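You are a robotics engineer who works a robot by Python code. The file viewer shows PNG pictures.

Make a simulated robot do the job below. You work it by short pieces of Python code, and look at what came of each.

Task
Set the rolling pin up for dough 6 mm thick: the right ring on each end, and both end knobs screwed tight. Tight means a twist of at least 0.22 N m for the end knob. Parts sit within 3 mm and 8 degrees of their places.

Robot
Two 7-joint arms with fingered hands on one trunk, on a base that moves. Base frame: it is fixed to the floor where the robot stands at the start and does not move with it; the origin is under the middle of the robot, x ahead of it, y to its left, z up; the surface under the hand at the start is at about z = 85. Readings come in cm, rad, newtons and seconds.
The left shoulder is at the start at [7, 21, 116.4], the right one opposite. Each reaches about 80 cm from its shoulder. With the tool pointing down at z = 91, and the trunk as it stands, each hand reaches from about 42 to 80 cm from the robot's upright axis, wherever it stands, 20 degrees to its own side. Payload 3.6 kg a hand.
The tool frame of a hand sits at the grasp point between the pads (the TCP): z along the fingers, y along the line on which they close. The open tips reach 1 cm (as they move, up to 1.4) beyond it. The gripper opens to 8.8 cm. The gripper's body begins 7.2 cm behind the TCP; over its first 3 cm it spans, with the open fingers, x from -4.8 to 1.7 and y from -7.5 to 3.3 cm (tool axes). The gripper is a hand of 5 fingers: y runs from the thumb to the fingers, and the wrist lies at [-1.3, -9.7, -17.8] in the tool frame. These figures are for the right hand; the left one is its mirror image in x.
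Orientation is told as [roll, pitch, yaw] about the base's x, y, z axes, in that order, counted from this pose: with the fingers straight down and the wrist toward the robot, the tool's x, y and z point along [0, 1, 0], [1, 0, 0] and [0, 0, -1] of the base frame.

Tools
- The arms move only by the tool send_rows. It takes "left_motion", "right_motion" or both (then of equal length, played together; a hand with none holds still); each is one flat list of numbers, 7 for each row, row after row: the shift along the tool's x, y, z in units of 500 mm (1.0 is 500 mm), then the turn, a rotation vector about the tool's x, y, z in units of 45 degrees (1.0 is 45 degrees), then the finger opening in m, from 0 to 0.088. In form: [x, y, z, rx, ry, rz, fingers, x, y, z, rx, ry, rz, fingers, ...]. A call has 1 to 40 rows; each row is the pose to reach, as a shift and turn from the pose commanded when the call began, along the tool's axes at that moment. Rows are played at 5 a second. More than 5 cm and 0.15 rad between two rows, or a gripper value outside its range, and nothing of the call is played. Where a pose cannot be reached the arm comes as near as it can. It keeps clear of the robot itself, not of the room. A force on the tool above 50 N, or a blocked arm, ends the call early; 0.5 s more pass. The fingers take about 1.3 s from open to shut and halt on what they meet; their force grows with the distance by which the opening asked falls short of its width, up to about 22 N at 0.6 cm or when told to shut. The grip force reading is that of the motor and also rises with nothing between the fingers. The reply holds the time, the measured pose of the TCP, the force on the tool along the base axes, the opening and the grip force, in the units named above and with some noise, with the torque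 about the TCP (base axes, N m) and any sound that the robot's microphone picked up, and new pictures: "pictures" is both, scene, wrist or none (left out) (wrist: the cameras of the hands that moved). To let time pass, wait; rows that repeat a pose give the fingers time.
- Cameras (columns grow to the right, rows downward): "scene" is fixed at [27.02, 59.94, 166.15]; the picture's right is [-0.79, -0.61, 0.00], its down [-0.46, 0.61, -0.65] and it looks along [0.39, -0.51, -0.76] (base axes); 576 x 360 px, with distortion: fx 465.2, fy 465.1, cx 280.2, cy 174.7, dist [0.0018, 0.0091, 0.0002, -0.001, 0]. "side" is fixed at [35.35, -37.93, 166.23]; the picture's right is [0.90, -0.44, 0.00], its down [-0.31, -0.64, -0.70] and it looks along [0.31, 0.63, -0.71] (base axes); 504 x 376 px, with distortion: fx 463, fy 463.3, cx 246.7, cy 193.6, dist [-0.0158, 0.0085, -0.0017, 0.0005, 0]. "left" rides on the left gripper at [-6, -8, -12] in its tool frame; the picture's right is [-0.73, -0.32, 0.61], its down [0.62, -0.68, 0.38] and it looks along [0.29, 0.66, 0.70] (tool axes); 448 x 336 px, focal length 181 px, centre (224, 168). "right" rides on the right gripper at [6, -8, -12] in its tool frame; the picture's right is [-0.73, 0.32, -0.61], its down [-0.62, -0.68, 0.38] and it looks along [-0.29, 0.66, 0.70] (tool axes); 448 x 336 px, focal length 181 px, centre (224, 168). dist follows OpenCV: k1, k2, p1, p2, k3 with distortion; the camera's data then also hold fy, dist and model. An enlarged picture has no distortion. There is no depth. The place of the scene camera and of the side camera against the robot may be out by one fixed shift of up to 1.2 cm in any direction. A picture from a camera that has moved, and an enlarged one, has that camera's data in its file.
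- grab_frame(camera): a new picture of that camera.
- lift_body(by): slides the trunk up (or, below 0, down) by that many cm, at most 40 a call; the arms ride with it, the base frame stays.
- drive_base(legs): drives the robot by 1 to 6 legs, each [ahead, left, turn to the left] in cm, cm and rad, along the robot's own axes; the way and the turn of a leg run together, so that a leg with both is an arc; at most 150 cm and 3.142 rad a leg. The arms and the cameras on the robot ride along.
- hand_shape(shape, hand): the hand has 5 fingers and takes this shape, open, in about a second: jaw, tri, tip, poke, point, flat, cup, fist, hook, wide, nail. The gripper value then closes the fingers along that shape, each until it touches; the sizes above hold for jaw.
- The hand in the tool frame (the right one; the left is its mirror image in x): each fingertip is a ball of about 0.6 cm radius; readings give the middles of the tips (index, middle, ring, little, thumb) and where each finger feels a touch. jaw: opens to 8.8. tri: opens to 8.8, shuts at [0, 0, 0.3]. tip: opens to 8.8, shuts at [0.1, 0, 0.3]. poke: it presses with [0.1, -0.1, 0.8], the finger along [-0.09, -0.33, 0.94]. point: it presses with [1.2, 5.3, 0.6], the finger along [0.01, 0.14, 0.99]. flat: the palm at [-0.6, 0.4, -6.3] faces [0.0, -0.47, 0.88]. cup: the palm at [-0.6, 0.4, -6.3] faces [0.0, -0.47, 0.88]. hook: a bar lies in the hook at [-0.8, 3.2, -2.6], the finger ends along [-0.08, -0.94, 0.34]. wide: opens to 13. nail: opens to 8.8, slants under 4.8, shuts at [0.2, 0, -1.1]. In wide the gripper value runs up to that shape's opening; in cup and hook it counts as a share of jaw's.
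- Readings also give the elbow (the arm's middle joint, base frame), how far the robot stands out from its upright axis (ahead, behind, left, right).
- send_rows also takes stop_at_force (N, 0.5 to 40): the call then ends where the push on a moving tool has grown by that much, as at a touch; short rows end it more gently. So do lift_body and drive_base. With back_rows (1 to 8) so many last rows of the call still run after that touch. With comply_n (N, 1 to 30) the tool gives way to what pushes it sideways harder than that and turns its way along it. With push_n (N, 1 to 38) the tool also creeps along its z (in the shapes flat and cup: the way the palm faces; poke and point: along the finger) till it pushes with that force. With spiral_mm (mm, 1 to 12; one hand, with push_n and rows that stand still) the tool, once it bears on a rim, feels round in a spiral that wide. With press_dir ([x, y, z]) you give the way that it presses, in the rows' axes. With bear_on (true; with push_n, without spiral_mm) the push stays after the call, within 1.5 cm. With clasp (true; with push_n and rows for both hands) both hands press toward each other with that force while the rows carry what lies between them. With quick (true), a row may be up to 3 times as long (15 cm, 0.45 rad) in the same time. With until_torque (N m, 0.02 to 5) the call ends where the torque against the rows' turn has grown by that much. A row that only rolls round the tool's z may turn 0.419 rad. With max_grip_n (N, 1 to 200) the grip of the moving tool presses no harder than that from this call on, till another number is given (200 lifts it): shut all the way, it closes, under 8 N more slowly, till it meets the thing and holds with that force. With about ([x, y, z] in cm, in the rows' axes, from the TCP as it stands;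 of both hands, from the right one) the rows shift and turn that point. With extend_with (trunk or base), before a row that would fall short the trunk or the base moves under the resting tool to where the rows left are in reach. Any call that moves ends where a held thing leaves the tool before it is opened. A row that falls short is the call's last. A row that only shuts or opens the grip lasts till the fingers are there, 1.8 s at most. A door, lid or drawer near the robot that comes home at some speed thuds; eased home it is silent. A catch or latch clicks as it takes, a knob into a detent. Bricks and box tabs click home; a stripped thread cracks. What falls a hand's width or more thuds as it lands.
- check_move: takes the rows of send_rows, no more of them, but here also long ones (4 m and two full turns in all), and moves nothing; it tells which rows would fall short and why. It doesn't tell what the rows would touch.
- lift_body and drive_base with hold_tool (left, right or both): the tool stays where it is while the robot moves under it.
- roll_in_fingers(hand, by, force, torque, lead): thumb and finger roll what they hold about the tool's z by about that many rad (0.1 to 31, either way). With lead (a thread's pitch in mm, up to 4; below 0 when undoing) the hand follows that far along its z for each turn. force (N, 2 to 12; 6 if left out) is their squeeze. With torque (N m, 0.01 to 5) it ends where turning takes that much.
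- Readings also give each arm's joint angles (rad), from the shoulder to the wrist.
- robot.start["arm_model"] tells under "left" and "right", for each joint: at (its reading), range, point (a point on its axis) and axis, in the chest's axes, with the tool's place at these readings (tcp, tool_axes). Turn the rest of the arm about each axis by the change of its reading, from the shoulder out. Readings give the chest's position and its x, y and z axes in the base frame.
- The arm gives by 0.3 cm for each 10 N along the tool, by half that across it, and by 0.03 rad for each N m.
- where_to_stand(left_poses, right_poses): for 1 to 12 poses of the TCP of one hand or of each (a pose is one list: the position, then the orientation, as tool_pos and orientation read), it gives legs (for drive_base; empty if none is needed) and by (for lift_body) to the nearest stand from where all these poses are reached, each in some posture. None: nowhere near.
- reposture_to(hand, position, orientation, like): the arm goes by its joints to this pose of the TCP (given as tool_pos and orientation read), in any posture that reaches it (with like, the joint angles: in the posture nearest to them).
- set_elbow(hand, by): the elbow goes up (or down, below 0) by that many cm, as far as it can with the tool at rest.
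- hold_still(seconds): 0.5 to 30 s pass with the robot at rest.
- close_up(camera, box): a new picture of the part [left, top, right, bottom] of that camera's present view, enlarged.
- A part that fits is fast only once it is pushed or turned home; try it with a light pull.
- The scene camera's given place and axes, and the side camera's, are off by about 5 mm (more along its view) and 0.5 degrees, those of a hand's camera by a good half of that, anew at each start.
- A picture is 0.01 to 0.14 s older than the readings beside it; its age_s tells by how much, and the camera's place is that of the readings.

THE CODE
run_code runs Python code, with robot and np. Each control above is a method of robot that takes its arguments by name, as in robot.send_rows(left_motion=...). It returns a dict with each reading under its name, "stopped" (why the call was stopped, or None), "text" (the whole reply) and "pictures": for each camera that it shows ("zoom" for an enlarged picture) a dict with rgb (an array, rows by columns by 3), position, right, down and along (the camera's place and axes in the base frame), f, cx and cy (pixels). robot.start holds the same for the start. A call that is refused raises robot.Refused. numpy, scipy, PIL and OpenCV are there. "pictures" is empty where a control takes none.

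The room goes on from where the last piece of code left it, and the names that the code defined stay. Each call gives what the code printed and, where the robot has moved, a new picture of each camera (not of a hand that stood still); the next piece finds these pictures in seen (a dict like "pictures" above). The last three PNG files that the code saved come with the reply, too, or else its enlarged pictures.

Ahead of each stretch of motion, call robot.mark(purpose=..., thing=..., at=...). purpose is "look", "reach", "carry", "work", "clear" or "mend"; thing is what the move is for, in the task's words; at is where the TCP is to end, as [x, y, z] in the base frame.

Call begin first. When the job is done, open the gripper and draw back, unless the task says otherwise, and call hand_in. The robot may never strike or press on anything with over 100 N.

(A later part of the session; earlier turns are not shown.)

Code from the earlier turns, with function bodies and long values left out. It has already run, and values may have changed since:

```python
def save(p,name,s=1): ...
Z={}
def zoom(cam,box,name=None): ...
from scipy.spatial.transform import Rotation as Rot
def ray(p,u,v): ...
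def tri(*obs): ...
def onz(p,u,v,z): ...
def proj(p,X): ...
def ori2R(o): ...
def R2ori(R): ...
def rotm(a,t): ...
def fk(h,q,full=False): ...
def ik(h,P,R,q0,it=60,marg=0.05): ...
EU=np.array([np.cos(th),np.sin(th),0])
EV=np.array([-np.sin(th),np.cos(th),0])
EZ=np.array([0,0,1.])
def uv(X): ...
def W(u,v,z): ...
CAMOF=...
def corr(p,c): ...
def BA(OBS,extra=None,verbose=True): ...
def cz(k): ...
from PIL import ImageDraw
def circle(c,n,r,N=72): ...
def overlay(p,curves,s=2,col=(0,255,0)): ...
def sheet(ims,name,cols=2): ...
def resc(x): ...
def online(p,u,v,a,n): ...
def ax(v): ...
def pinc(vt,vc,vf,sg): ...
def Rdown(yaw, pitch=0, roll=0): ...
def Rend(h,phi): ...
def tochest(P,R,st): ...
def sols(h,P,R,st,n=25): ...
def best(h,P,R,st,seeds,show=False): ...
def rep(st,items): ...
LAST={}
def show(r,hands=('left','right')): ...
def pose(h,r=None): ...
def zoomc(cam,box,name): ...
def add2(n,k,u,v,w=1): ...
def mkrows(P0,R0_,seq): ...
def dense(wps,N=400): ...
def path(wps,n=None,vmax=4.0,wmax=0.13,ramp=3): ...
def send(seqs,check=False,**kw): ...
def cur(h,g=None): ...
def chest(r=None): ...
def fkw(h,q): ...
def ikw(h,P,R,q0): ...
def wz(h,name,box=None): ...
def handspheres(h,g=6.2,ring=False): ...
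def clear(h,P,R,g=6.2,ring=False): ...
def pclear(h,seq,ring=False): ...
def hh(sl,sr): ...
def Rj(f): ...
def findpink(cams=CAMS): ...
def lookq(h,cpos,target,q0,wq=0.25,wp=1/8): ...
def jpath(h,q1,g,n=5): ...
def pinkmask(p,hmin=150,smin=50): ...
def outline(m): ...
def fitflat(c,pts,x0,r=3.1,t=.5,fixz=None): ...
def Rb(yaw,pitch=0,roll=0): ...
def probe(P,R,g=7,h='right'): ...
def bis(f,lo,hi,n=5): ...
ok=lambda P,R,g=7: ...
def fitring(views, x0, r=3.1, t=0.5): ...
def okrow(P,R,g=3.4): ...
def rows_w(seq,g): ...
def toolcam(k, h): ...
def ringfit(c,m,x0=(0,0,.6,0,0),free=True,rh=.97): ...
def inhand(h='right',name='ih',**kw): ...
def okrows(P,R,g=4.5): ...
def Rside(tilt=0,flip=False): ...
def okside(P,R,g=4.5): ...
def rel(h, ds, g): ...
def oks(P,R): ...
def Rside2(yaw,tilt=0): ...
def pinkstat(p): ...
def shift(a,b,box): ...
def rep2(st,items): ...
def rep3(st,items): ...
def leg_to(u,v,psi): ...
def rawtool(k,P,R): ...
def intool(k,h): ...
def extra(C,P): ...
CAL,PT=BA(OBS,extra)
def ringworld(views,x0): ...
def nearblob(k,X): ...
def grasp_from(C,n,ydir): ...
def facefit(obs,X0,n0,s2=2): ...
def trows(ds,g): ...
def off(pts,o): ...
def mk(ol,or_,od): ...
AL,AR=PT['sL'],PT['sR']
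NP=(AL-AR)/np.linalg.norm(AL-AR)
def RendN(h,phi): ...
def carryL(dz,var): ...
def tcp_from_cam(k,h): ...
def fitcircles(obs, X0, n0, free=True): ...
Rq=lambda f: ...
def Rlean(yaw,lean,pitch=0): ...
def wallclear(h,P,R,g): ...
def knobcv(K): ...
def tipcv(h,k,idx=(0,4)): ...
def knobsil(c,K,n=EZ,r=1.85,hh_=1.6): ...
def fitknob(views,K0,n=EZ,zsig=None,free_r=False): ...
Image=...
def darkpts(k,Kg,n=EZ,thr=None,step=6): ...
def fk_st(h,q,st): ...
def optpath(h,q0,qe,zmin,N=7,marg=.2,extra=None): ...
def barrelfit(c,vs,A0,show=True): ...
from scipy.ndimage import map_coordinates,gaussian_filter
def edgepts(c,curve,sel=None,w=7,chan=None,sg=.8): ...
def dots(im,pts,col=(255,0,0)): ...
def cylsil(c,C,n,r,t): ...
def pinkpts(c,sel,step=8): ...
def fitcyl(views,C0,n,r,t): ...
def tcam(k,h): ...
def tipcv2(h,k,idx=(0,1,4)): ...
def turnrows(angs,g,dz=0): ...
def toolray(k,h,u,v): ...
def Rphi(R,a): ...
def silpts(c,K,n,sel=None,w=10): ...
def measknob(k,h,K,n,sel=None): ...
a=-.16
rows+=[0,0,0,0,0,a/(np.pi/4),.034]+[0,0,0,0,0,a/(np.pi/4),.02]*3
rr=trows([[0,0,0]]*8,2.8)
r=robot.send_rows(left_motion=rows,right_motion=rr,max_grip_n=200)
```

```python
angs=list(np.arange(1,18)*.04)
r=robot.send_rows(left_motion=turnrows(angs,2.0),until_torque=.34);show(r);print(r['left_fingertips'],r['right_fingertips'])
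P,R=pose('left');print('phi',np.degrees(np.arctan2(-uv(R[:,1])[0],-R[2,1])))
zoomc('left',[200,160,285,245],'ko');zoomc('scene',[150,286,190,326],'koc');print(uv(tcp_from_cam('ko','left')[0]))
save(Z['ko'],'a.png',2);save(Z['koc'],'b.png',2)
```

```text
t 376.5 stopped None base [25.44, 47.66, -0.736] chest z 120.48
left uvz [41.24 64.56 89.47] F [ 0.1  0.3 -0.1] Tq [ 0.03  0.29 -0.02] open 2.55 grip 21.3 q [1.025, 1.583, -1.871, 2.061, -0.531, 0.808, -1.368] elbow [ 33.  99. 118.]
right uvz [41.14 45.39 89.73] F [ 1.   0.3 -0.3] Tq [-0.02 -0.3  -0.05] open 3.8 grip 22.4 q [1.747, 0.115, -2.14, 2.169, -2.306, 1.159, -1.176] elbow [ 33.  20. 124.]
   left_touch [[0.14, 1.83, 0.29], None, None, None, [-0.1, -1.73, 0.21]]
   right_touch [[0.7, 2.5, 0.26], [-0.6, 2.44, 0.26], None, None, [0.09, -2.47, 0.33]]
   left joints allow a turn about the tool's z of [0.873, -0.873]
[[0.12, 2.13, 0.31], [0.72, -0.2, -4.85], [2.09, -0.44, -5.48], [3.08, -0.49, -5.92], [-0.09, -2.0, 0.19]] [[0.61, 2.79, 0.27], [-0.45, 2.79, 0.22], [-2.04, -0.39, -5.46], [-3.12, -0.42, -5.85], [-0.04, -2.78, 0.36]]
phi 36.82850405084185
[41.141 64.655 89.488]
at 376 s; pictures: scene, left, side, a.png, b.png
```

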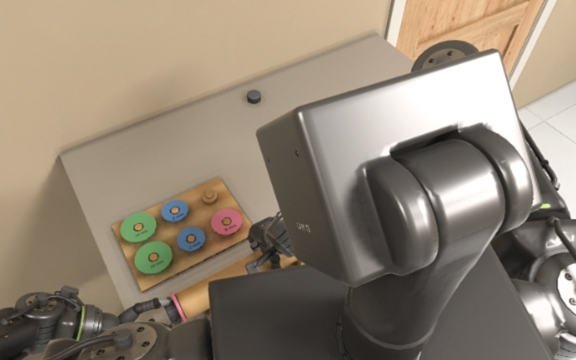

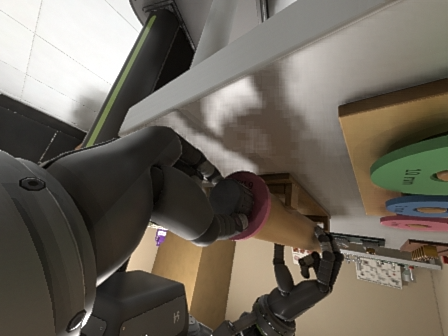

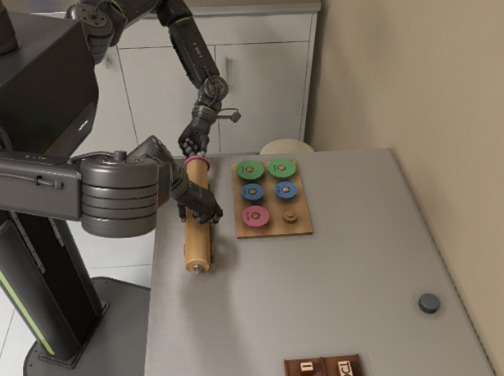

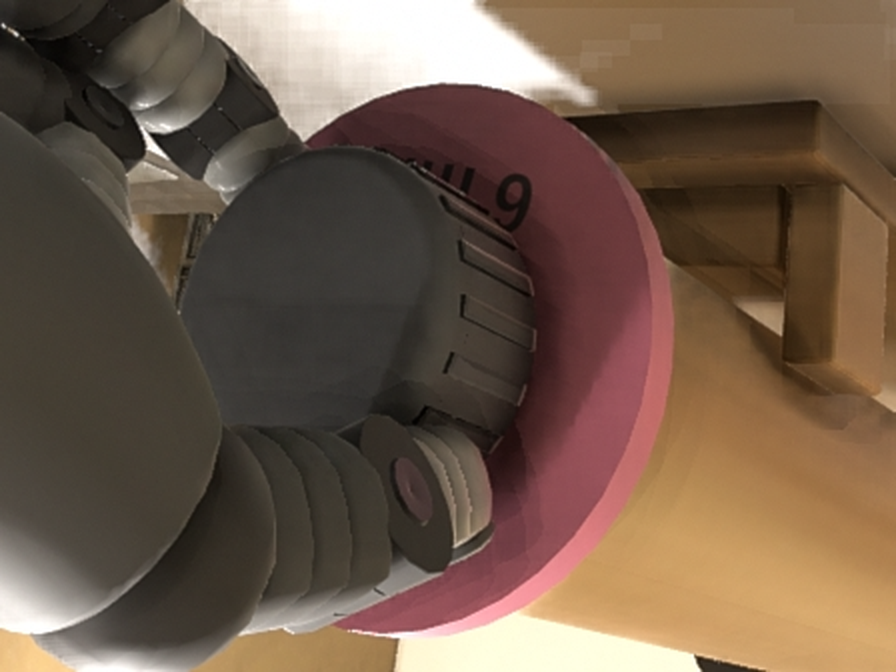

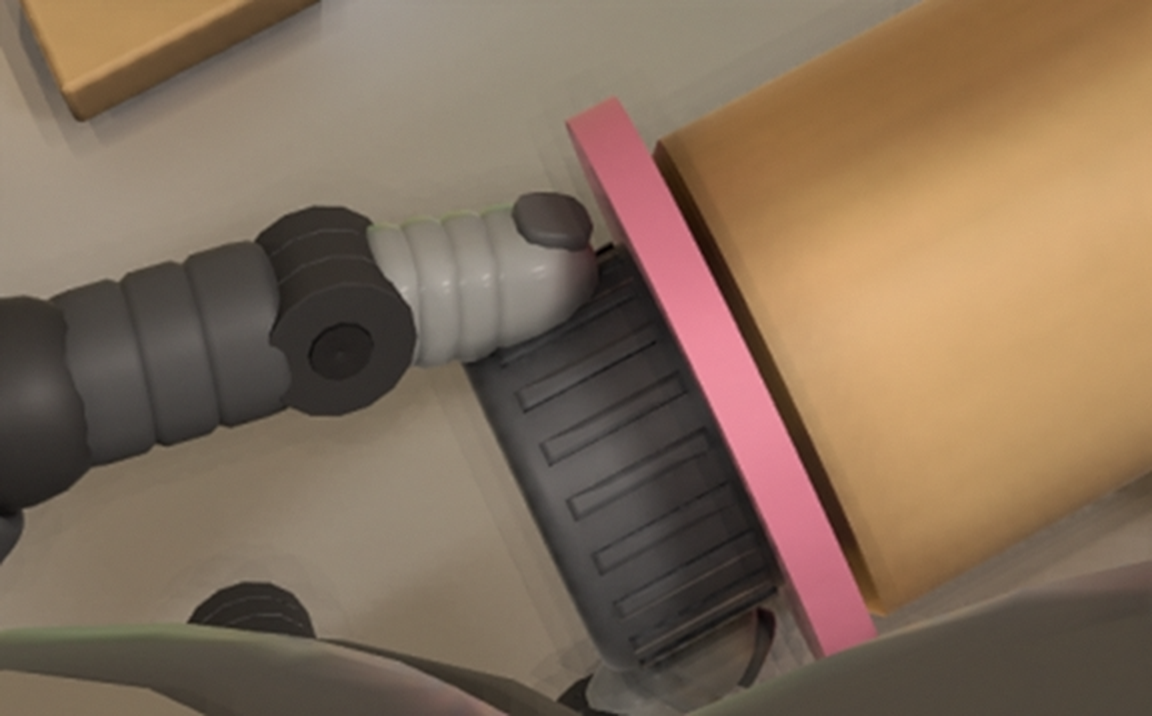

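```python
import time
def handspheres(h,g=6.2,ring=False):
    a=g/2+.6;pip=3.35+.42*a
    s=[(.7,a,.3,.65),(-.7,a,.3,.65),(.9,pip,-2.6,.72),(-.7,pip,-2.8,.72),(.8,(a+pip)/2+.1,-.9,.68),(-.7,(a+pip)/2+.1,-.9,.68),(.9,3.4,-6,1.1),(-3.6,2.6,-4.5,1.1),(-3.3,0,-5,1.3),(0,-a,.3,.75),(0,-a-.4,-3,1.1),(0,-4,-7,1.8),(-1.4,-1.5,-9,3.3),(-1.3,-5.5,-12.5,4.5),(-1.3,-9.7,-17.8,5.5),(6.4,-9,-13,2.4)]
    if ring: s+=[(2.8*np.cos(t),2.8*np.sin(t),.25,.35) for t in np.arange(12)*np.pi/6]
    s=np.array(s,float)
    if h=='left': s[:,0]*=-1
    return s
ARk=AR+[0,0,.22]+EU*.1-NP*.18
SRe=[[1.13,1.55,-1.88,1.96,-0.34,1.23,-0.93]];SD=[[1.6,1.1,-1.9,1.55,-2.08,.84,-2.2]];SH=[[1.8,0.1,-2.14,2.17,-2.29,1.15,-1.19]]
t0=time.time()
for st in [(7,30,21,118),(7,36,21,118),(7,42,21,118),(10,36,21,118),(7,30,10,118),(7,30,32,118),(10,30,21,115)]:
    g=lambda b:None if b is None else float(b[0])
    print(st,'end',[g(best('right',ARk-NP*d+[0,0,dz],RendN('right',phi),st,SRe)) for d,dz,phi in((0,0,35),(0,0,60),(4,3,50))],
      'ring',[g(best('right',W(54.1,47.5,z),Rdown(y),st,SH+SD)) for y,z in((0,87.2),(20,87.2),(20,95))],
      'knob',[g(best('right',W(86,23,86),Rdown(y),st,SD)) for y in(0,-15)],
      'hold',[g(best('left',W(41,v,89.6),Rdown(0,8),st,SH+SD)) for v in(46,52)],round(time.time()-t0))
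for phi in (30,35,45,55,60,65):
    print(phi,[{k:round(float(v),1) for k,v in clear('right',ARk-NP*d,RendN('right',phi),g).items() if k in('table','stamps')} for d,g in((-1.2,6.2),(0,3),(4,6.2),(4,3))])
```

```text
(7, 30, 21, 118) end [0.29, 0.46, 0.32] ring [0.25, 0.33, 0.36] knob [0.68, 0.55] hold [0.23, 0.21] 0
(7, 36, 21, 118) end [0.31, 0.47, 0.37] ring [0.21, 0.31, 0.32] knob [0.61, 0.59] hold [0.28, 0.23] 0
(7, 42, 21, 118) end [0.36, 0.35, 0.39] ring [0.18, 0.26, 0.26] knob [0.46, 0.65] hold [0.32, 0.28] 1
(10, 36, 21, 118) end [0.22, 0.38, 0.28] ring [0.2, 0.25, 0.3] knob [0.66, 0.53] hold [0.18, 0.12] 1
(7, 30, 10, 118) end [0.41, 0.58, 0.44] ring [0.24, 0.39, 0.37] knob [None, None] hold [0.08, 0.06] 1
(7, 30, 32, 118) end [0.2, 0.37, 0.25] ring [0.19, 0.27, 0.27] knob [0.65, 0.51] hold [0.38, 0.37] 1
(10, 30, 21, 115) end [0.13, 0.29, 0.16] ring [0.26, 0.31, 0.35] knob [0.59, 0.46] hold [0.09, 0.07] 1
30 [{'table': -0.7, 'stamps': 4.2}, {'table': -0.4, 'stamps': 3.4}, {'table': -0.7, 'stamps': 1.8}, {'table': -0.4, 'stamps': 1.8}]
35 [{'table': -0.7, 'stamps': 4.0}, {'table': -0.3, 'stamps': 3.3}, {'table': -0.7, 'stamps': 1.6}, {'table': -0.3, 'stamps': 1.6}]
45 [{'table': -0.4, 'stamps': 3.1}, {'table': 0.1, 'stamps': 2.6}, {'table': -0.4, 'stamps': 0.3}, {'table': 0.1, 'stamps': 0.3}]
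55 [{'table': 0.2, 'stamps': 2.0}, {'table': 0.6, 'stamps': 1.9}, {'table': 0.2, 'stamps': -1.6}, {'table': 0.6, 'stamps': -1.6}]
60 [{'table': 0.5, 'stamps': 1.3}, {'table': 0.8, 'stamps': 1.3}, {'table': 0.5, 'stamps': -2.1}, {'table': 0.8, 'stamps': -2.1}]
65 [{'table': 0.0, 'stamps': 0.6}, {'table': 0.1, 'stamps': 0.6}, {'table': 0.1, 'stamps': -2.1}, {'table': 0.1, 'stamps': -2.1}]
at 376 s; pictures: none, as the robot has not moved
```

```python
p=corr(robot.start['pictures']['scene'],CAL['scene'])
def grid(p,us,vs,z,s=3):
    im=Image.fromarray(p['rgb'].astype('uint8'));im=im.resize((im.width*s,im.height*s),Image.LANCZOS);d=ImageDraw.Draw(im)
    for u in us:
        for v in vs:
            x,y=(proj(p,W(u,v,z)[None])[0]+.5)*s;d.ellipse([x-2,y-2,x+2,y+2],fill=(0,255,0));d.text((x+3,y),f'{u},{v}',fill=(0,0,255))
    return im
im=grid(p,range(35,75,5),range(0,36,5),84.8,4);im.crop((1000,350,2100,1200)).save('a.png')
print([(k,CAMOF.get(k)) for k in list(Z)[:40]])
```

```text
[('sL', 'scene'), ('sR', 'scene'), ('dR', 'side'), ('sK', 'scene'), ('dK', 'side'), ('dL', 'side'), ('z1', 'scene'), ('z2', 'side'), ('z3', 'scene'), ('l_board', 'left'), ('l_end', 'left'), ('l_knob', 'left'), ('r_board', 'right'), ('r_knob', 'right'), ('scene0', 'scene'), ('right0', 'right'), ('left0', 'left'), ('side0', 'side'), ('r2_board', 'right'), ('r2_knob', 'right'), ('l2_board', 'left'), ('r3', 'right'), ('r3b', 'right'), ('r3f', 'right'), ('r4', 'right'), ('r5', 'right'), ('s5', 'scene'), ('l_drop', 'left'), ('l_base', 'left'), ('l_box', 'left'), ('l_drop2', 'left'), ('r6', 'right'), ('l_drop3', 'left'), ('r6b', 'right'), ('r7', 'right'), ('r7b', 'right'), ('r8', 'right'), ('ih', 'right'), ('l_drop4', 'left'), ('r9', 'right')]
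at 376 s; pictures: a.png
```

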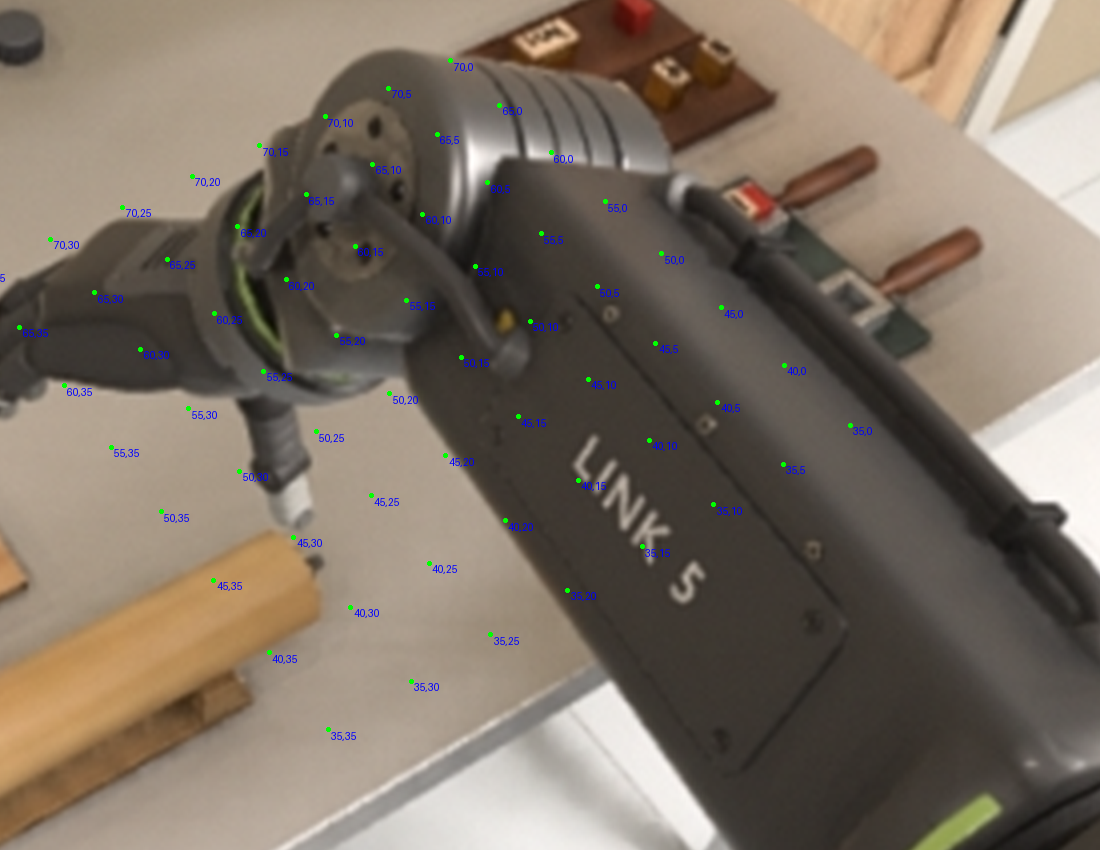

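```python
p=dict(corr(robot.start['pictures']['scene'],CAL['scene']));p['rgb']=np.array(Image.open('now_scene.png').resize((576,360),Image.LANCZOS))
im=grid(p,range(35,75,5),range(-10,36,5),84.8,4);im.crop((1100,250,2200,900)).save('a.png')
p=corr(seen['side'],CAL['side']);im=grid(p,range(35,75,5),range(0,36,5),84.8,3);im.crop((400,750,1300,1128)).save('b.png')
import os;print(sorted(os.listdir('.'))[:400])
```

```text
['.link', '.mark', '.new', '.shown', 'a.png', 'b.png', 'c.png', 'cmp.png', 'd16.png', 'ih.png', 'k1c_o.png', 'k1in_o.png', 'k1s_o.png', 'k1u_o.png', 'ka_sheet.png', 'kb_o.png', 'kbc_o.png', 'kbs_o.png', 'kd_sheet.png', 'kg12.png', 'kg1_o.png', 'kg_o.png', 'ku_sheet.png', 'l16b.png', 'l16c.png', 'l2_board.png', 'n_left.png', 'n_right.png', 'n_scene.png', 'n_side.png', 'now.json', 'now_left.png', 'now_scene.png', 'now_side.png', 'o1.png', 'o10.png', 'o11.png', 'o12.png', 'o13.png', 'o14.png', 'o15.png', 'o16.png', 'o17.png', 'o18.png', 'o19.png', 'o2.png', 'o3.png', 'o4.png', 'o5.png', 'o6.png', 'o7.png', 'o8.png', 'o9.png', 'pics', 'printed.txt', 'r16b.png', 'r2_board.png', 'r2_knob.png', 'r3.png', 'r4.png', 'r5.png', 'rb_o.png', 'rc_o.png', 'rd_o.png', 's16.png', 's5.png', 's_left.png', 's_right.png', 's_scene.png', 's_side.png']
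at 376 s; pictures: a.png, b.png
```

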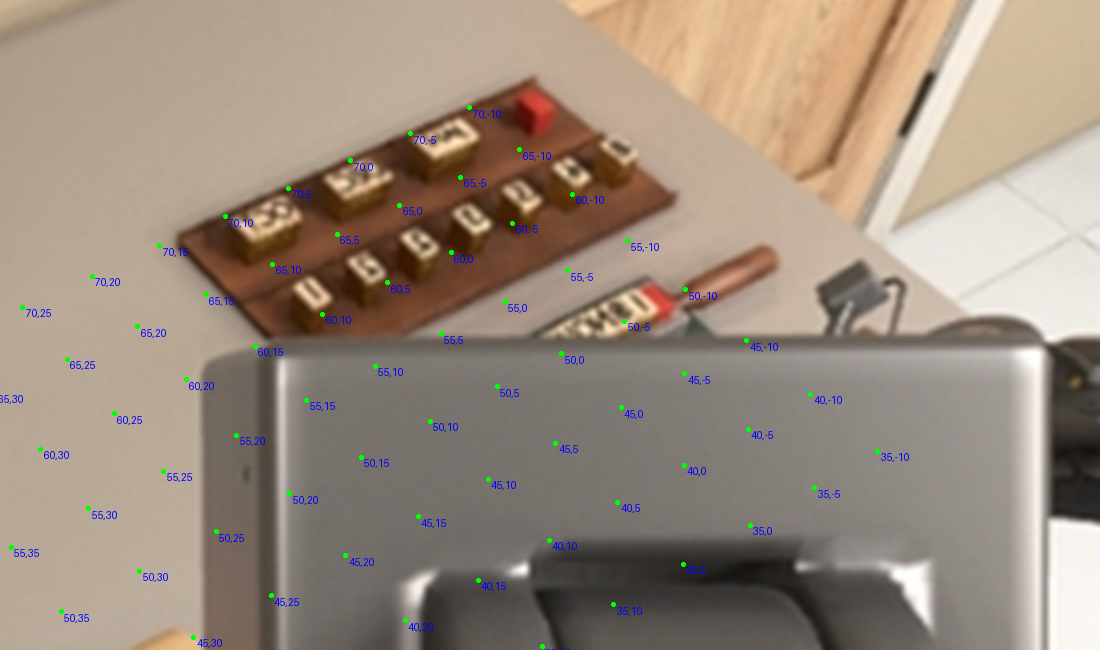

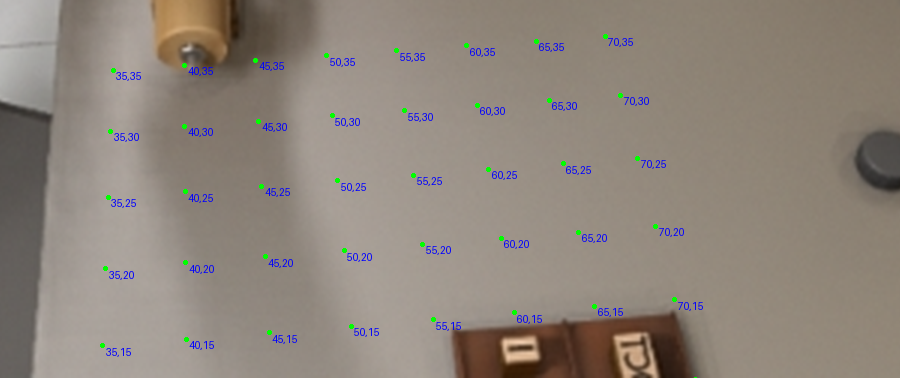

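```python
def clear(h,P,R,g=6.2,ring=False):
    s=handspheres(h,g,ring);X=uv(P+s[:,:3]@R.T);r=s[:,3]
    def box(lo,hi): return (np.linalg.norm(np.maximum(0,np.maximum(np.array(lo)-X,X-np.array(hi))),axis=1)-r).min()
    dv=np.maximum(0,np.maximum(33-X[:,1],X[:,1]-63.5));dr=np.maximum(0,np.hypot(X[:,0]-41.1,X[:,2]-89.3)-2.5)
    return dict(table=box([31.5,-24,80],[95,71,84.8]),board=box([49.7,43,84],[66.9,67.6,87.3]),pin=(np.hypot(dv,dr)-r).min(),
       stamps=min(box([56,-14,84],[70,13.8,86]),box([59,-12,84],[69,11.7,88.3]),box([36,-22,84],[54,10.5,88.5])))
g=lambda b:None if b is None else float(b[0])
for st in [(7,34,21,120.5),(7.5,34,24,120.5),(8,34,22,120.5),(7,34,22,118)]:
    print(st,'end',[g(best('right',ARk-NP*d+[0,0,dz],RendN('right',phi),st,SRe)) for d,dz,phi in((0,0,35),(0,0,60),(4,3,50))],
      'ring',[g(best('right',W(54.1,47.5,z),Rdown(y),st,SH+SD)) for y,z in((0,87.2),(20,87.2),(40,87.2),(20,95))],
      'knob',[best('right',W(86,23,86),Rdown(y),st,SD) for y in(0,)],
      'hold',[g(best('left',W(41,v,89.6),Rdown(0,p),st,SH+SD)) for v,p in((48,8),(48,20))])
st=(7.5,34,24,120.5)
for y in (0,20,40): print(y,best('right',W(54.1,47.5,87.2),Rdown(y),st,SH+SD))
print(best('right',ARk-NP*4,RendN('right',56),st,SRe))
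print(best('left',W(41,48,89.6),Rdown(0,15),st,SH+SD))
```

```text
(7, 34, 21, 120.5) end [0.36, 0.53, 0.41] ring [0.2, 0.32, 0.34, 0.31] knob [(np.float64(0.61), array([ 1.36,  0.59, -1.86,  0.7 , -1.83,  0.64, -2.39]), array([ 33., -36., 114.]))] hold [0.27, 0.41]
(7.5, 34, 24, 120.5) end [0.32, 0.49, 0.37] ring [0.2, 0.28, 0.31, 0.29] knob [(np.float64(0.72), array([ 1.34,  0.74, -1.77,  0.86, -1.98,  0.68, -2.29]), array([ 31., -40., 114.]))] hold [0.3, 0.41]
(8, 34, 22, 120.5) end [0.32, 0.49, 0.37] ring [0.21, 0.29, 0.32, 0.3] knob [(np.float64(0.71), array([ 1.34,  0.69, -1.77,  0.85, -1.98,  0.69, -2.29]), array([ 31., -38., 114.]))] hold [0.25, 0.38]
(7, 34, 22, 118) end [0.29, 0.46, 0.34] ring [0.22, 0.31, 0.4, 0.31] knob [(np.float64(0.66), array([ 1.42,  0.67, -1.87,  0.82, -1.87,  0.69, -2.34]), array([ 32., -38., 113.]))] hold [0.25, 0.39]
0 (np.float64(0.2), array([ 1.78,  0.2 , -2.35,  1.9 , -2.2 ,  1.21, -0.76]), array([ 37., -25., 125.]))
20 (np.float64(0.28), array([ 1.7 ,  0.38, -2.26,  1.97, -2.44,  1.13, -1.09]), array([ 36., -31., 123.]))
40 (np.float64(0.31), array([ 1.57,  0.57, -2.1 ,  1.99, -2.55,  0.97, -1.55]), array([ 34., -36., 119.]))
(np.float64(0.49), array([ 0.74,  1.48, -1.62,  2.02, -0.41,  0.88, -1.16]), array([ 10., -51., 116.]))
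(np.float64(0.37), array([ 1.79,  0.25, -2.18,  2.14, -2.15,  0.99, -1.44]), array([ 37.,  26., 126.]))
at 376 s; pictures: none, as the robot has not moved
```

```python
ST2=(7.5,34,24,120.5)
def now_from(P,R,st):
    p,rr=tochest(P,R,st);x,y,hd=LAST['r']['robot x, y, heading'];B=Rot.from_euler('z',hd).as_matrix()
    return np.array([x,y,st[3]])+B@p,B@rr
RR=Rdown(25);Ppr=W(54.13,47.51,94.5)
Pn,Rn=now_from(Ppr,RR,ST2);print(uv(Pn))
Pr0,Rr0=pose('right');Pl0,Rl0=pose('left')
sr=[(Pr0,Rr0,2.8),(Pr0,Rr0,5.2),(Pr0,Rr0,6.6)]+path([(Pr0,Rr0,6.8),(Pr0-Rr0[:,2]*4.5,Rr0,7),(Pr0-Rr0[:,2]*6.5-EV*2+EU*.5,Rr0,7.2),(Pn,Rn,7.6)],vmax=3.2)
n=len(sr)-2
sl=[(Pl0,Rl0,3.8),(Pl0,Rl0,4.6)]+path([(Pl0,Rl0,4.8),(Pl0+NP*2.5+EZ*.2,Rl0,4.8),(Pl0+NP*4.5+EZ*5,Rl0,4.8)],n=n)
print(len(sr),len(sl));pclear('right',sr);pclear('left',sl)
print(send({'left':sl,'right':sr},check=True)['text'])
leg=leg_to(*ST2[:3]);print(leg)
x,y,hd=LAST['r']['robot x, y, heading']
for f in np.linspace(0,1,6):
    a=leg[2]*f;Vm=np.eye(2)*f if a==0 else f*np.array([[np.sin(a),-(1-np.cos(a))],[1-np.cos(a),np.sin(a)]])/a
    b=np.array([x,y,0])+Rot.from_euler('z',hd).apply(np.r_[Vm@leg[:2],0]);Q=Rot.from_euler('z',a).as_matrix();o=[]
    for h,(P,R,gg) in (('left',sl[-1]),('right',sr[-1])):
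        P2=b+Q@(P-[x,y,0]);o+=[np.round(uv(P2),1),round(min(clear(h,P2,Q@R,gg).values()),1)]
    print(np.round(uv(b),1),*o)
```

```text
[49.021 30.237 94.5  ]
13 13
right table [3.7 3.6 3.5 4.2 5.9 8.5 9.9 9.9 9.9 9.6 9.3 8.9 8.7]
right board [ 5.3  4.5  4.1  4.4  5.2  7.   7.8  7.9  9.1 11.  12.7 13.1 13.3]
right pin [-0.8 -0.   0.7  0.9  1.5  3.5  4.3  3.9  3.5  3.1  2.9  3.   3.2]
right stamps [30.2 30.2 30.2 30.4 30.9 31.4 29.7 27.1 24.4 21.3 18.5 16.8 16.1]
left table [-0.1 -0.2 -0.3 -0.3 -0.2 -0.1  0.5  1.3  2.2  3.1  4.   4.5  4.8]
left board [ 7.   6.9  7.   7.   7.1  7.4  7.8  8.3  8.9  9.4  9.7  9.9 10. ]
left pin [0.  0.2 0.4 0.9 1.8 2.7 3.4 3.9 4.3 4.5 4.6 4.6 4.6]
left stamps [51.7 51.7 51.9 52.4 53.3 54.2 54.9 55.5 56.  56.3 56.6 56.7 56.7]
every row is in reach
left fingertips at the last pose, as now bent (base frame): [[62.1, 49.7, 92.9], [64.8, 54.2, 95.0], [64.0, 55.2, 96.0], [63.5, 55.8, 96.7], [64.5, 48.9, 96.0]]
right fingertips at the last pose, as now bent (base frame): [[59.2, 9.2, 94.1], [58.4, 8.2, 94.2], [55.0, 9.2, 100.0], [54.4, 8.4, 100.4], [54.6, 12.3, 94.2]]
[0.5101924273736149, -20.167989868890963, 0.7848692190558413]
[ 6.5 53.6  0. ] [41.3 69.1 94.5] 4.6 [49.  30.2 94.5] 3.2
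[ 5.4 49.7  0. ] [37.4 70.4 94.5] 5.0 [51.1 33.3 94.5] 4.3
[ 5.  45.7  0. ] [33.3 71.2 94.5] 5.1 [52.7 36.6 94.5] 5.5
[ 5.2 41.7  0. ] [29.2 71.2 94.5] 6.7 [53.7 40.2 94.5] 6.4
[ 6.1 37.8  0. ] [25.1 70.7 94.5] 9.3 [54.2 43.8 94.5] 6.2
[ 7.5 34.   0. ] [21.2 69.5 94.5] 12.3 [54.1 47.5 94.5] 6.2
at 376 s; pictures: scene, side
```

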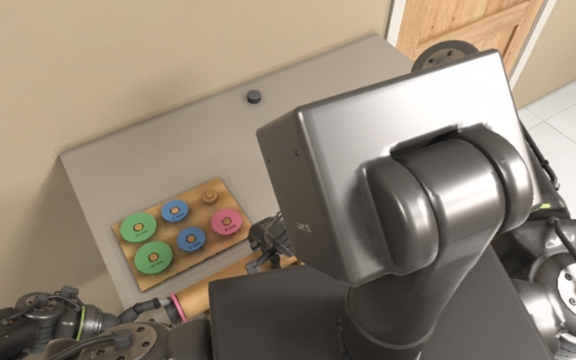

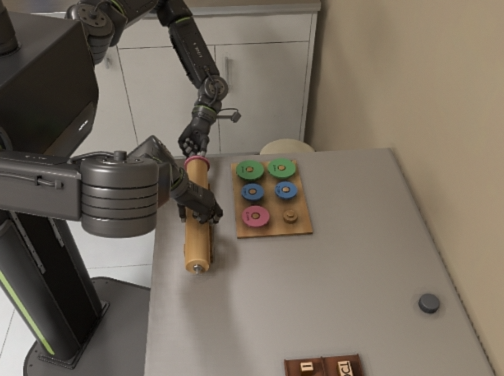

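```python
robot.mark(purpose='clear',thing='end knob',at=[float(x) for x in sl[-1][0]])
r=send({'left':sl,'right':sr})
zoomc('scene',[150,286,195,326],'kpc');zoomc('side',[170,140,230,290],'kps')
save(Z['kpc'],'a.png',2);save(Z['kps'],'b.png',2)
```

```text
t 380.9 stopped None base [25.44, 47.66, -0.736] chest z 119.99
left uvz [41.21 69.16 94.43] F [-0.7 -0.3  0.1] Tq [-0.02  0.   -0.01] open 4.7 grip 0.0 q [1.098, 1.801, -1.806, 2.115, -0.559, 1.014, -1.312] elbow [ 27. 100. 121.]
right uvz [49.01 30.23 94.41] F [ 1.1  0.1 -0.9] Tq [-0.03 -0.02 -0.01] open 7.53 grip 0.1 q [1.888, 0.475, -2.185, 2.098, -2.269, 1.114, -1.276] elbow [ 27.  11. 127.]
   left joints allow a turn about the tool's z of [1.571, -0.698]
   right joints allow a turn about the tool's z of [1.92, -0.873]
at 381 s; pictures: scene, right, left, side, a.png, b.png
```

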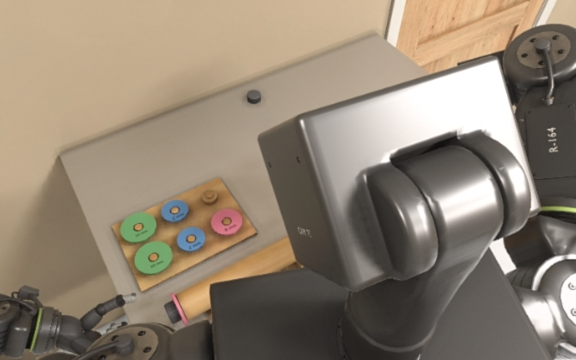

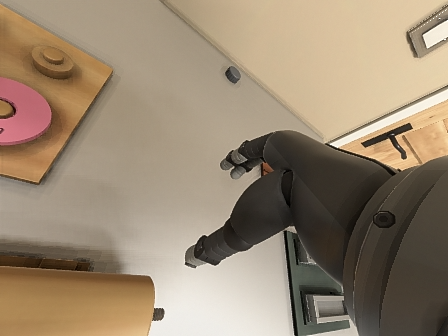

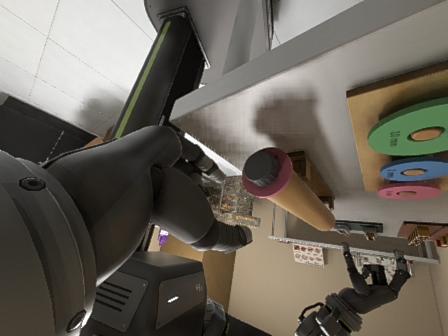

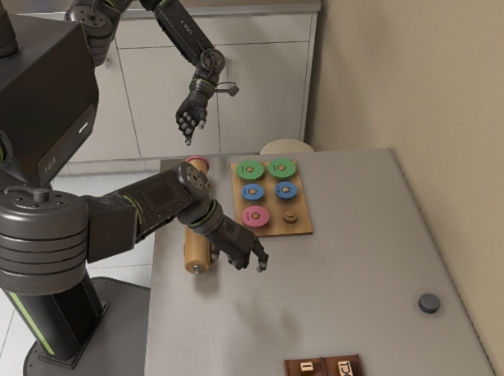

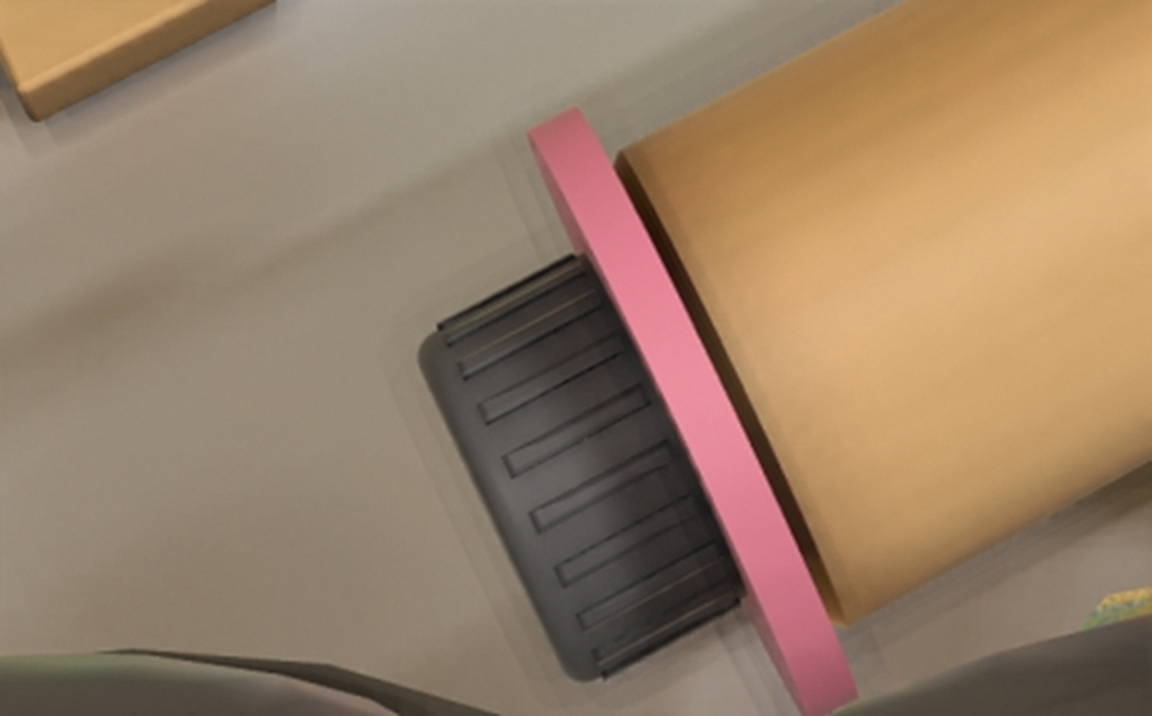

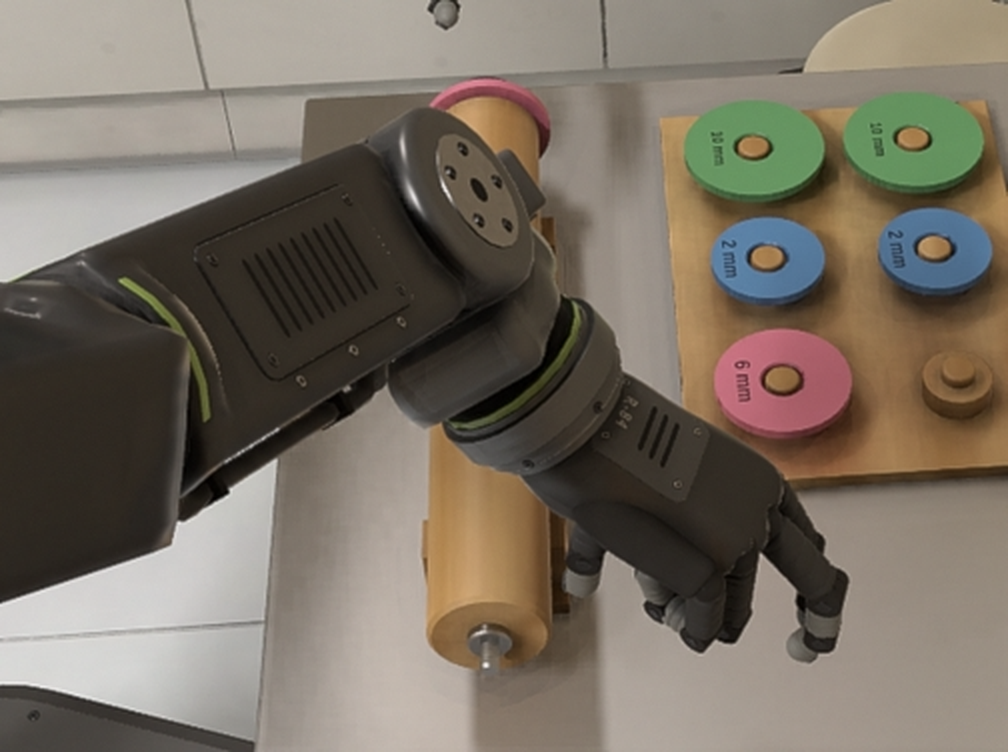

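```python
zoomc('right',[110,265,200,336],'q0');zoomc('side',[182,252,214,284],'q0s')
robot.mark(purpose='reach',thing='6 mm ring',at=[float(x) for x in W(54.13,47.51,87.15)])
r=robot.drive_base(legs=[leg_to(*ST2[:3])]);show(r)
zoomc('right',[130,150,260,290],'q1')
Rt=W(54.13,47.51,87.1)
def ringcv(C,n=EZ): return [circle(C,n,3.1,120),circle(C-n*.5,n,3.1,120),circle(C,n,.97,40)]
overlay(cz('q1'),ringcv(Rt)+tipcv2('right','q1')).save('a.png');print(uv(tcp_from_cam('q1','right')[0]))
cvs=[circle(ARk,NP,.33),circle(ARk+NP*1.25,NP,.9),circle(ARk+NP*1.7,NP,2.3),circle(ARk+NP*1.9,NP,2.5)]
overlay(cz('q0'),cvs).save('b.png');overlay(cz('q0s'),cvs).save('c.png')
```

```text
t 383.5 stopped None base [19.4, 29.21, 0.061] chest z 120.04
left uvz [20.88 69.81 94.43] F [ 0.5  0.6 -0.3] Tq [-0.    0.03  0.  ] open 4.7 grip 0.0 q [1.098, 1.801, -1.806, 2.114, -0.559, 1.014, -1.312] elbow [-11.  82. 121.]
right uvz [53.9  48.09 94.4 ] F [-0.2  1.   0.7] Tq [-0.01 -0.    0.05] open 7.53 grip 0.1 q [1.887, 0.473, -2.185, 2.096, -2.269, 1.114, -1.276] elbow [ 53.  18. 127.]
[54.01  48.201 94.32 ]
at 384 s; pictures: scene, right, left, side, a.png, b.png, c.png
```

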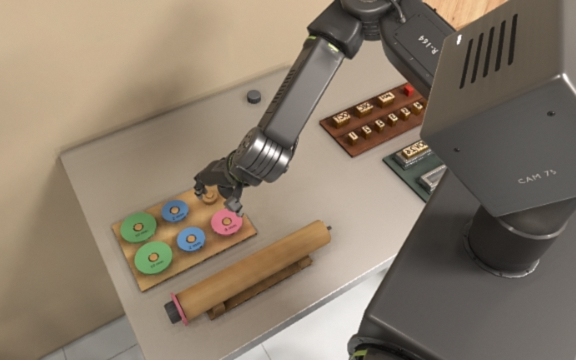

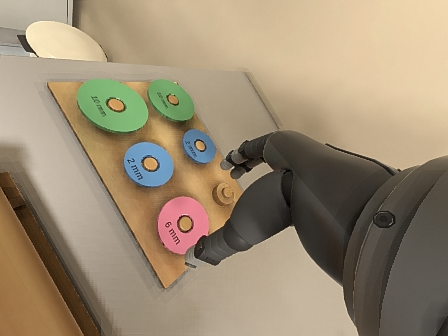

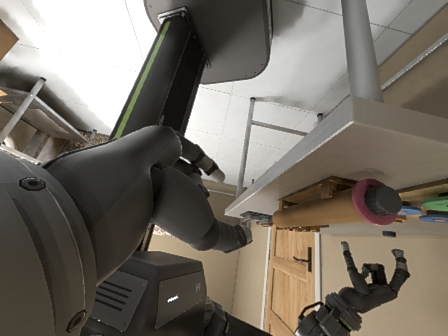

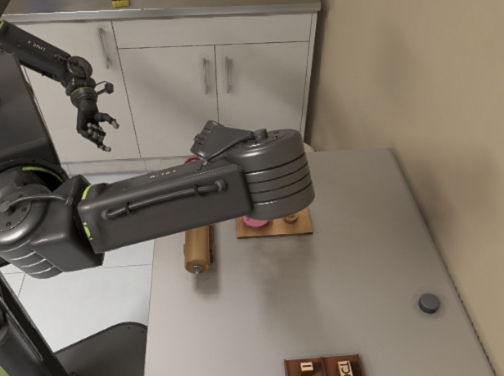

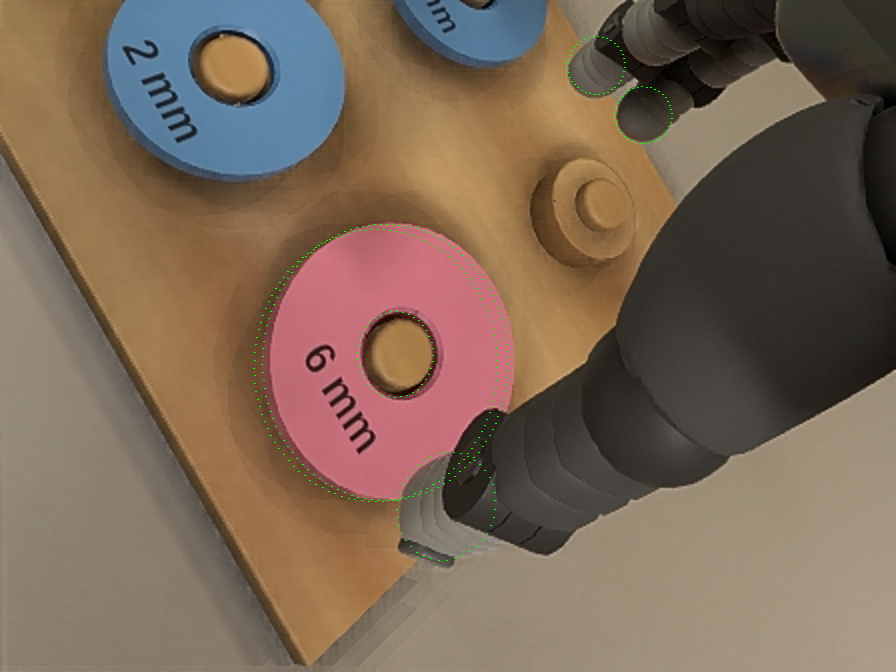

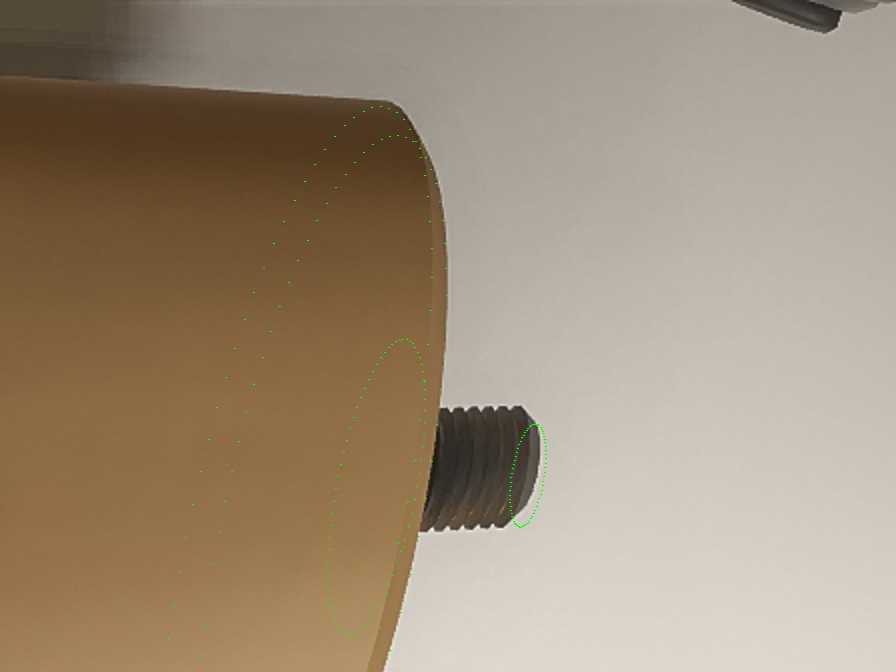

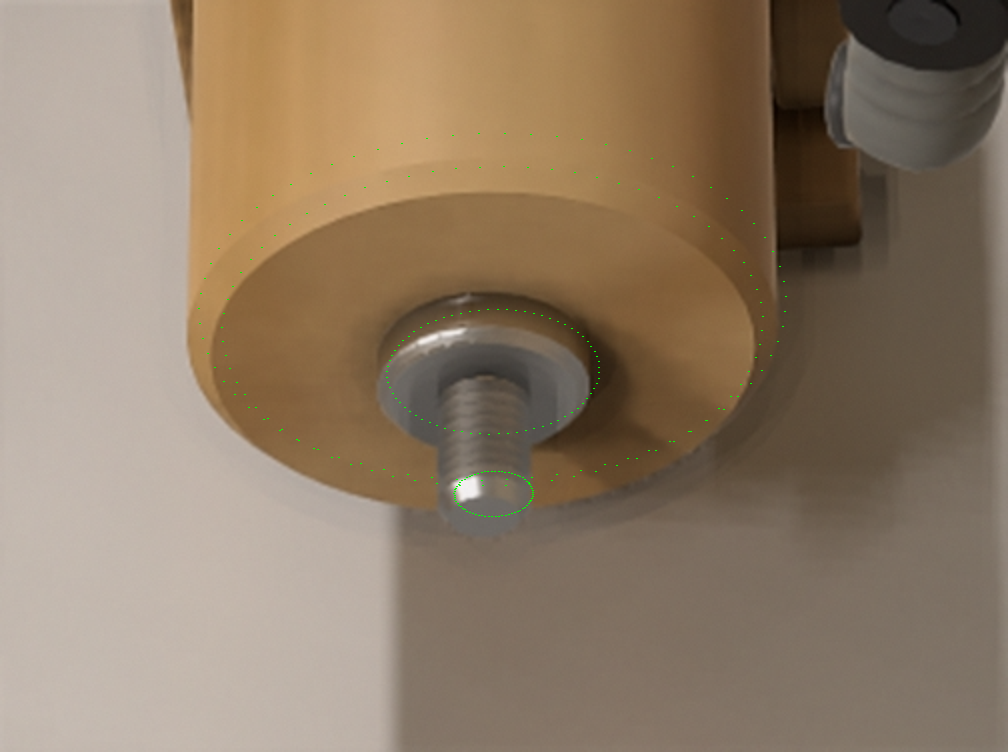

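```python
def cylpts(c,C,n,r,t,sel=None,w=8,N=80):
    H=cylsil(c,C,n,r,t)[:,0];H=np.r_[H,H[:1]];s=np.r_[0,np.cumsum(np.linalg.norm(np.diff(H,axis=0),axis=1))];tt=np.linspace(0,s[-1],N,endpoint=False)
    H=np.c_[np.interp(tt,s,H[:,0]),np.interp(tt,s,H[:,1])]
    # edge of the pink colour
    im=c['rgb'].astype(float);pk=gaussian_filter((im[...,0]+im[...,2]*1.0-2*im[...,1])/(im.sum(2)+30),.7)
    cen=H.mean(0);out=[]
    for i in range(N):
        t_=H[(i+1)%N]-H[i-1];e=np.array([t_[1],-t_[0]])/np.linalg.norm(t_);e*=np.sign(e@(H[i]-cen));s=np.arange(-w,w+.01,.25);xs=H[i,0]+e[0]*s;ys=H[i,1]+e[1]*s
        if xs.min()<1 or ys.min()<1 or xs.max()>im.shape[1]-2 or ys.max()>im.shape[0]-2 or (sel and not sel(*(H[i]*2))): continue
        pr=map_coordinates(pk,[ys,xs],order=1);d=-np.gradient(pr);j=d.argmax()
        if 0<j<len(s)-1 and pr[:j+1].max()-pr[j:].min()>.07: out.append(((xs[j]+.25)*2,(ys[j]+.25)*2))
    return np.array(out)
def measring(k,C,n,sel=None):
    c=cz(k)
    for w in(12,5):
        pp=cylpts(c,C,n,3.1,.5,sel,w);C,e=fitcyl([(c,pp)],C,n,3.1,.5)
    print(k,'ring face',uv(C),'rms',e,len(pp));return C,pp,dots(overlay(c,ringcv(C,n)),pp)
zoomc('right',[148,188,222,262],'q2')
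C2,p2,im=measring('q2',Rt,EZ,lambda x,y:not(x>470 and y>430));im.save('a.png')
zoomc('scene',[205,204,250,241],'q2c')
c=cz('q2c');p2c=cylpts(c,Rt,EZ,3.1,.5,lambda x,y:not(x>700 and y<300),20)
Cj,e=fitcyl([(cz('q2'),p2),(c,p2c)],C2,EZ,3.1,.5);print(uv(Cj),e);dots(overlay(c,ringcv(Cj)),p2c).save('b.png')
```

```text
q2 ring face [54.208 47.458 87.297] rms 0.014 66
[54.378 47.473 86.775] 0.089
at 384 s; pictures: a.png, b.png
```

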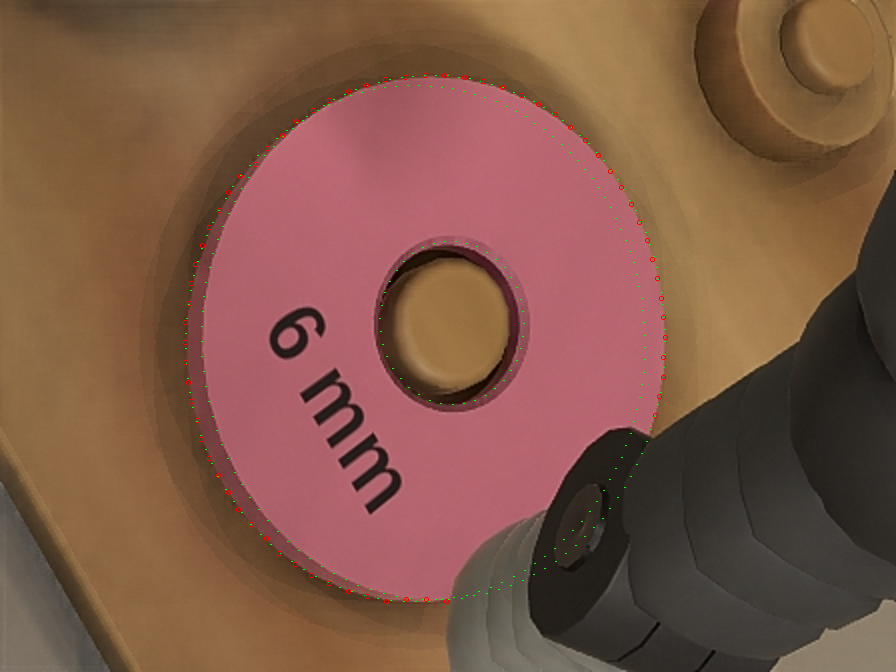

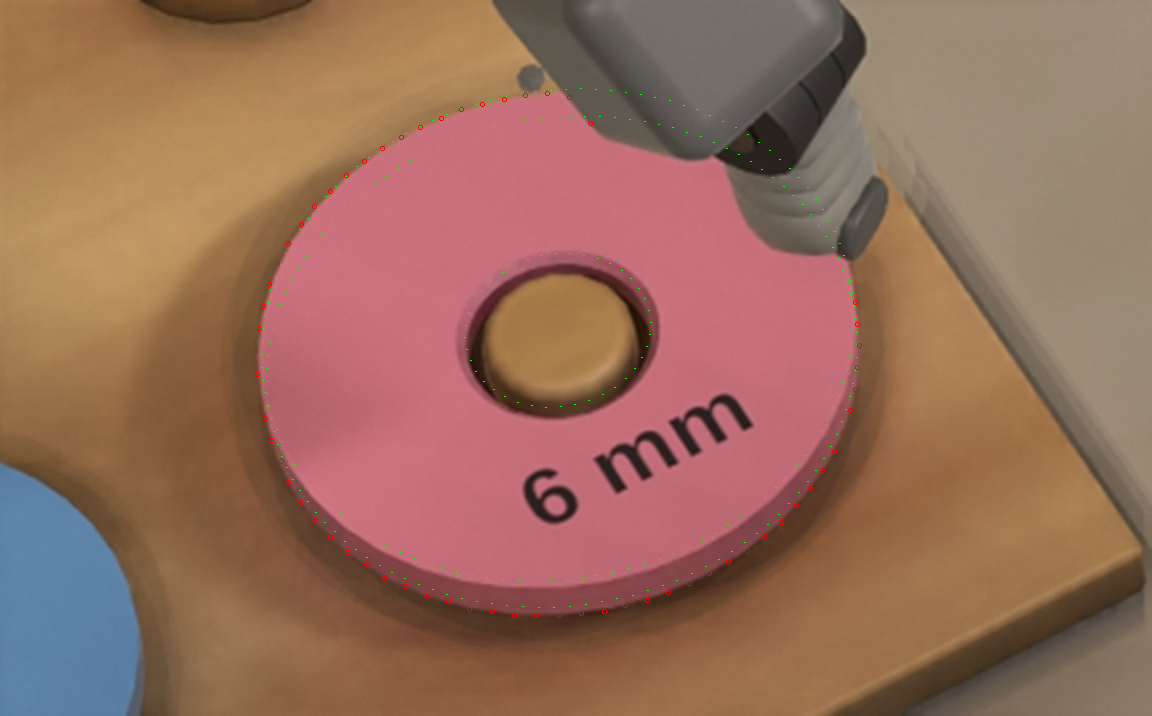

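```python
Pc,Rc=tcp_from_cam('q2','right');print('tool z',uv(Rc[:,2]))
d=C2+[0,0,2.6]-Pc
rows=rel('right',[d*f for f in (.1,.32,.6,.84,.97,1)],7.6)
r=robot.send_rows(right_motion=rows);show(r,['right']);print(r['right_fingertips'])
zoomc('right',[145,150,255,275],'q3');P3,R3=tcp_from_cam('q3','right');print(uv(P3))
overlay(cz('q3'),ringcv(C2)+tipcv2('right','q3')).save('a.png')
```

```text
tool z [-0.01  -0.012 -1.   ]
t 385.1 stopped None base [19.4, 29.21, 0.059] chest z 120.04
right uvz [54.18 47.21 89.97] F [0.5 0.2 0.2] Tq [0.01 0.04 0.03] open 7.53 grip 0.1 q [1.782, 0.471, -2.231, 2.061, -2.402, 1.096, -1.223] elbow [ 53.  18. 124.]
   right joints allow a turn about the tool's z of [1.92, -0.873]
[[0.8, 4.46, 0.26], [-0.68, 4.3, 0.29], [-2.07, -0.62, -4.7], [-3.08, -0.72, -5.21], [-0.01, -4.34, 0.26]]
[54.185 47.317 89.866]
at 385 s; pictures: scene, right, side, a.png
```

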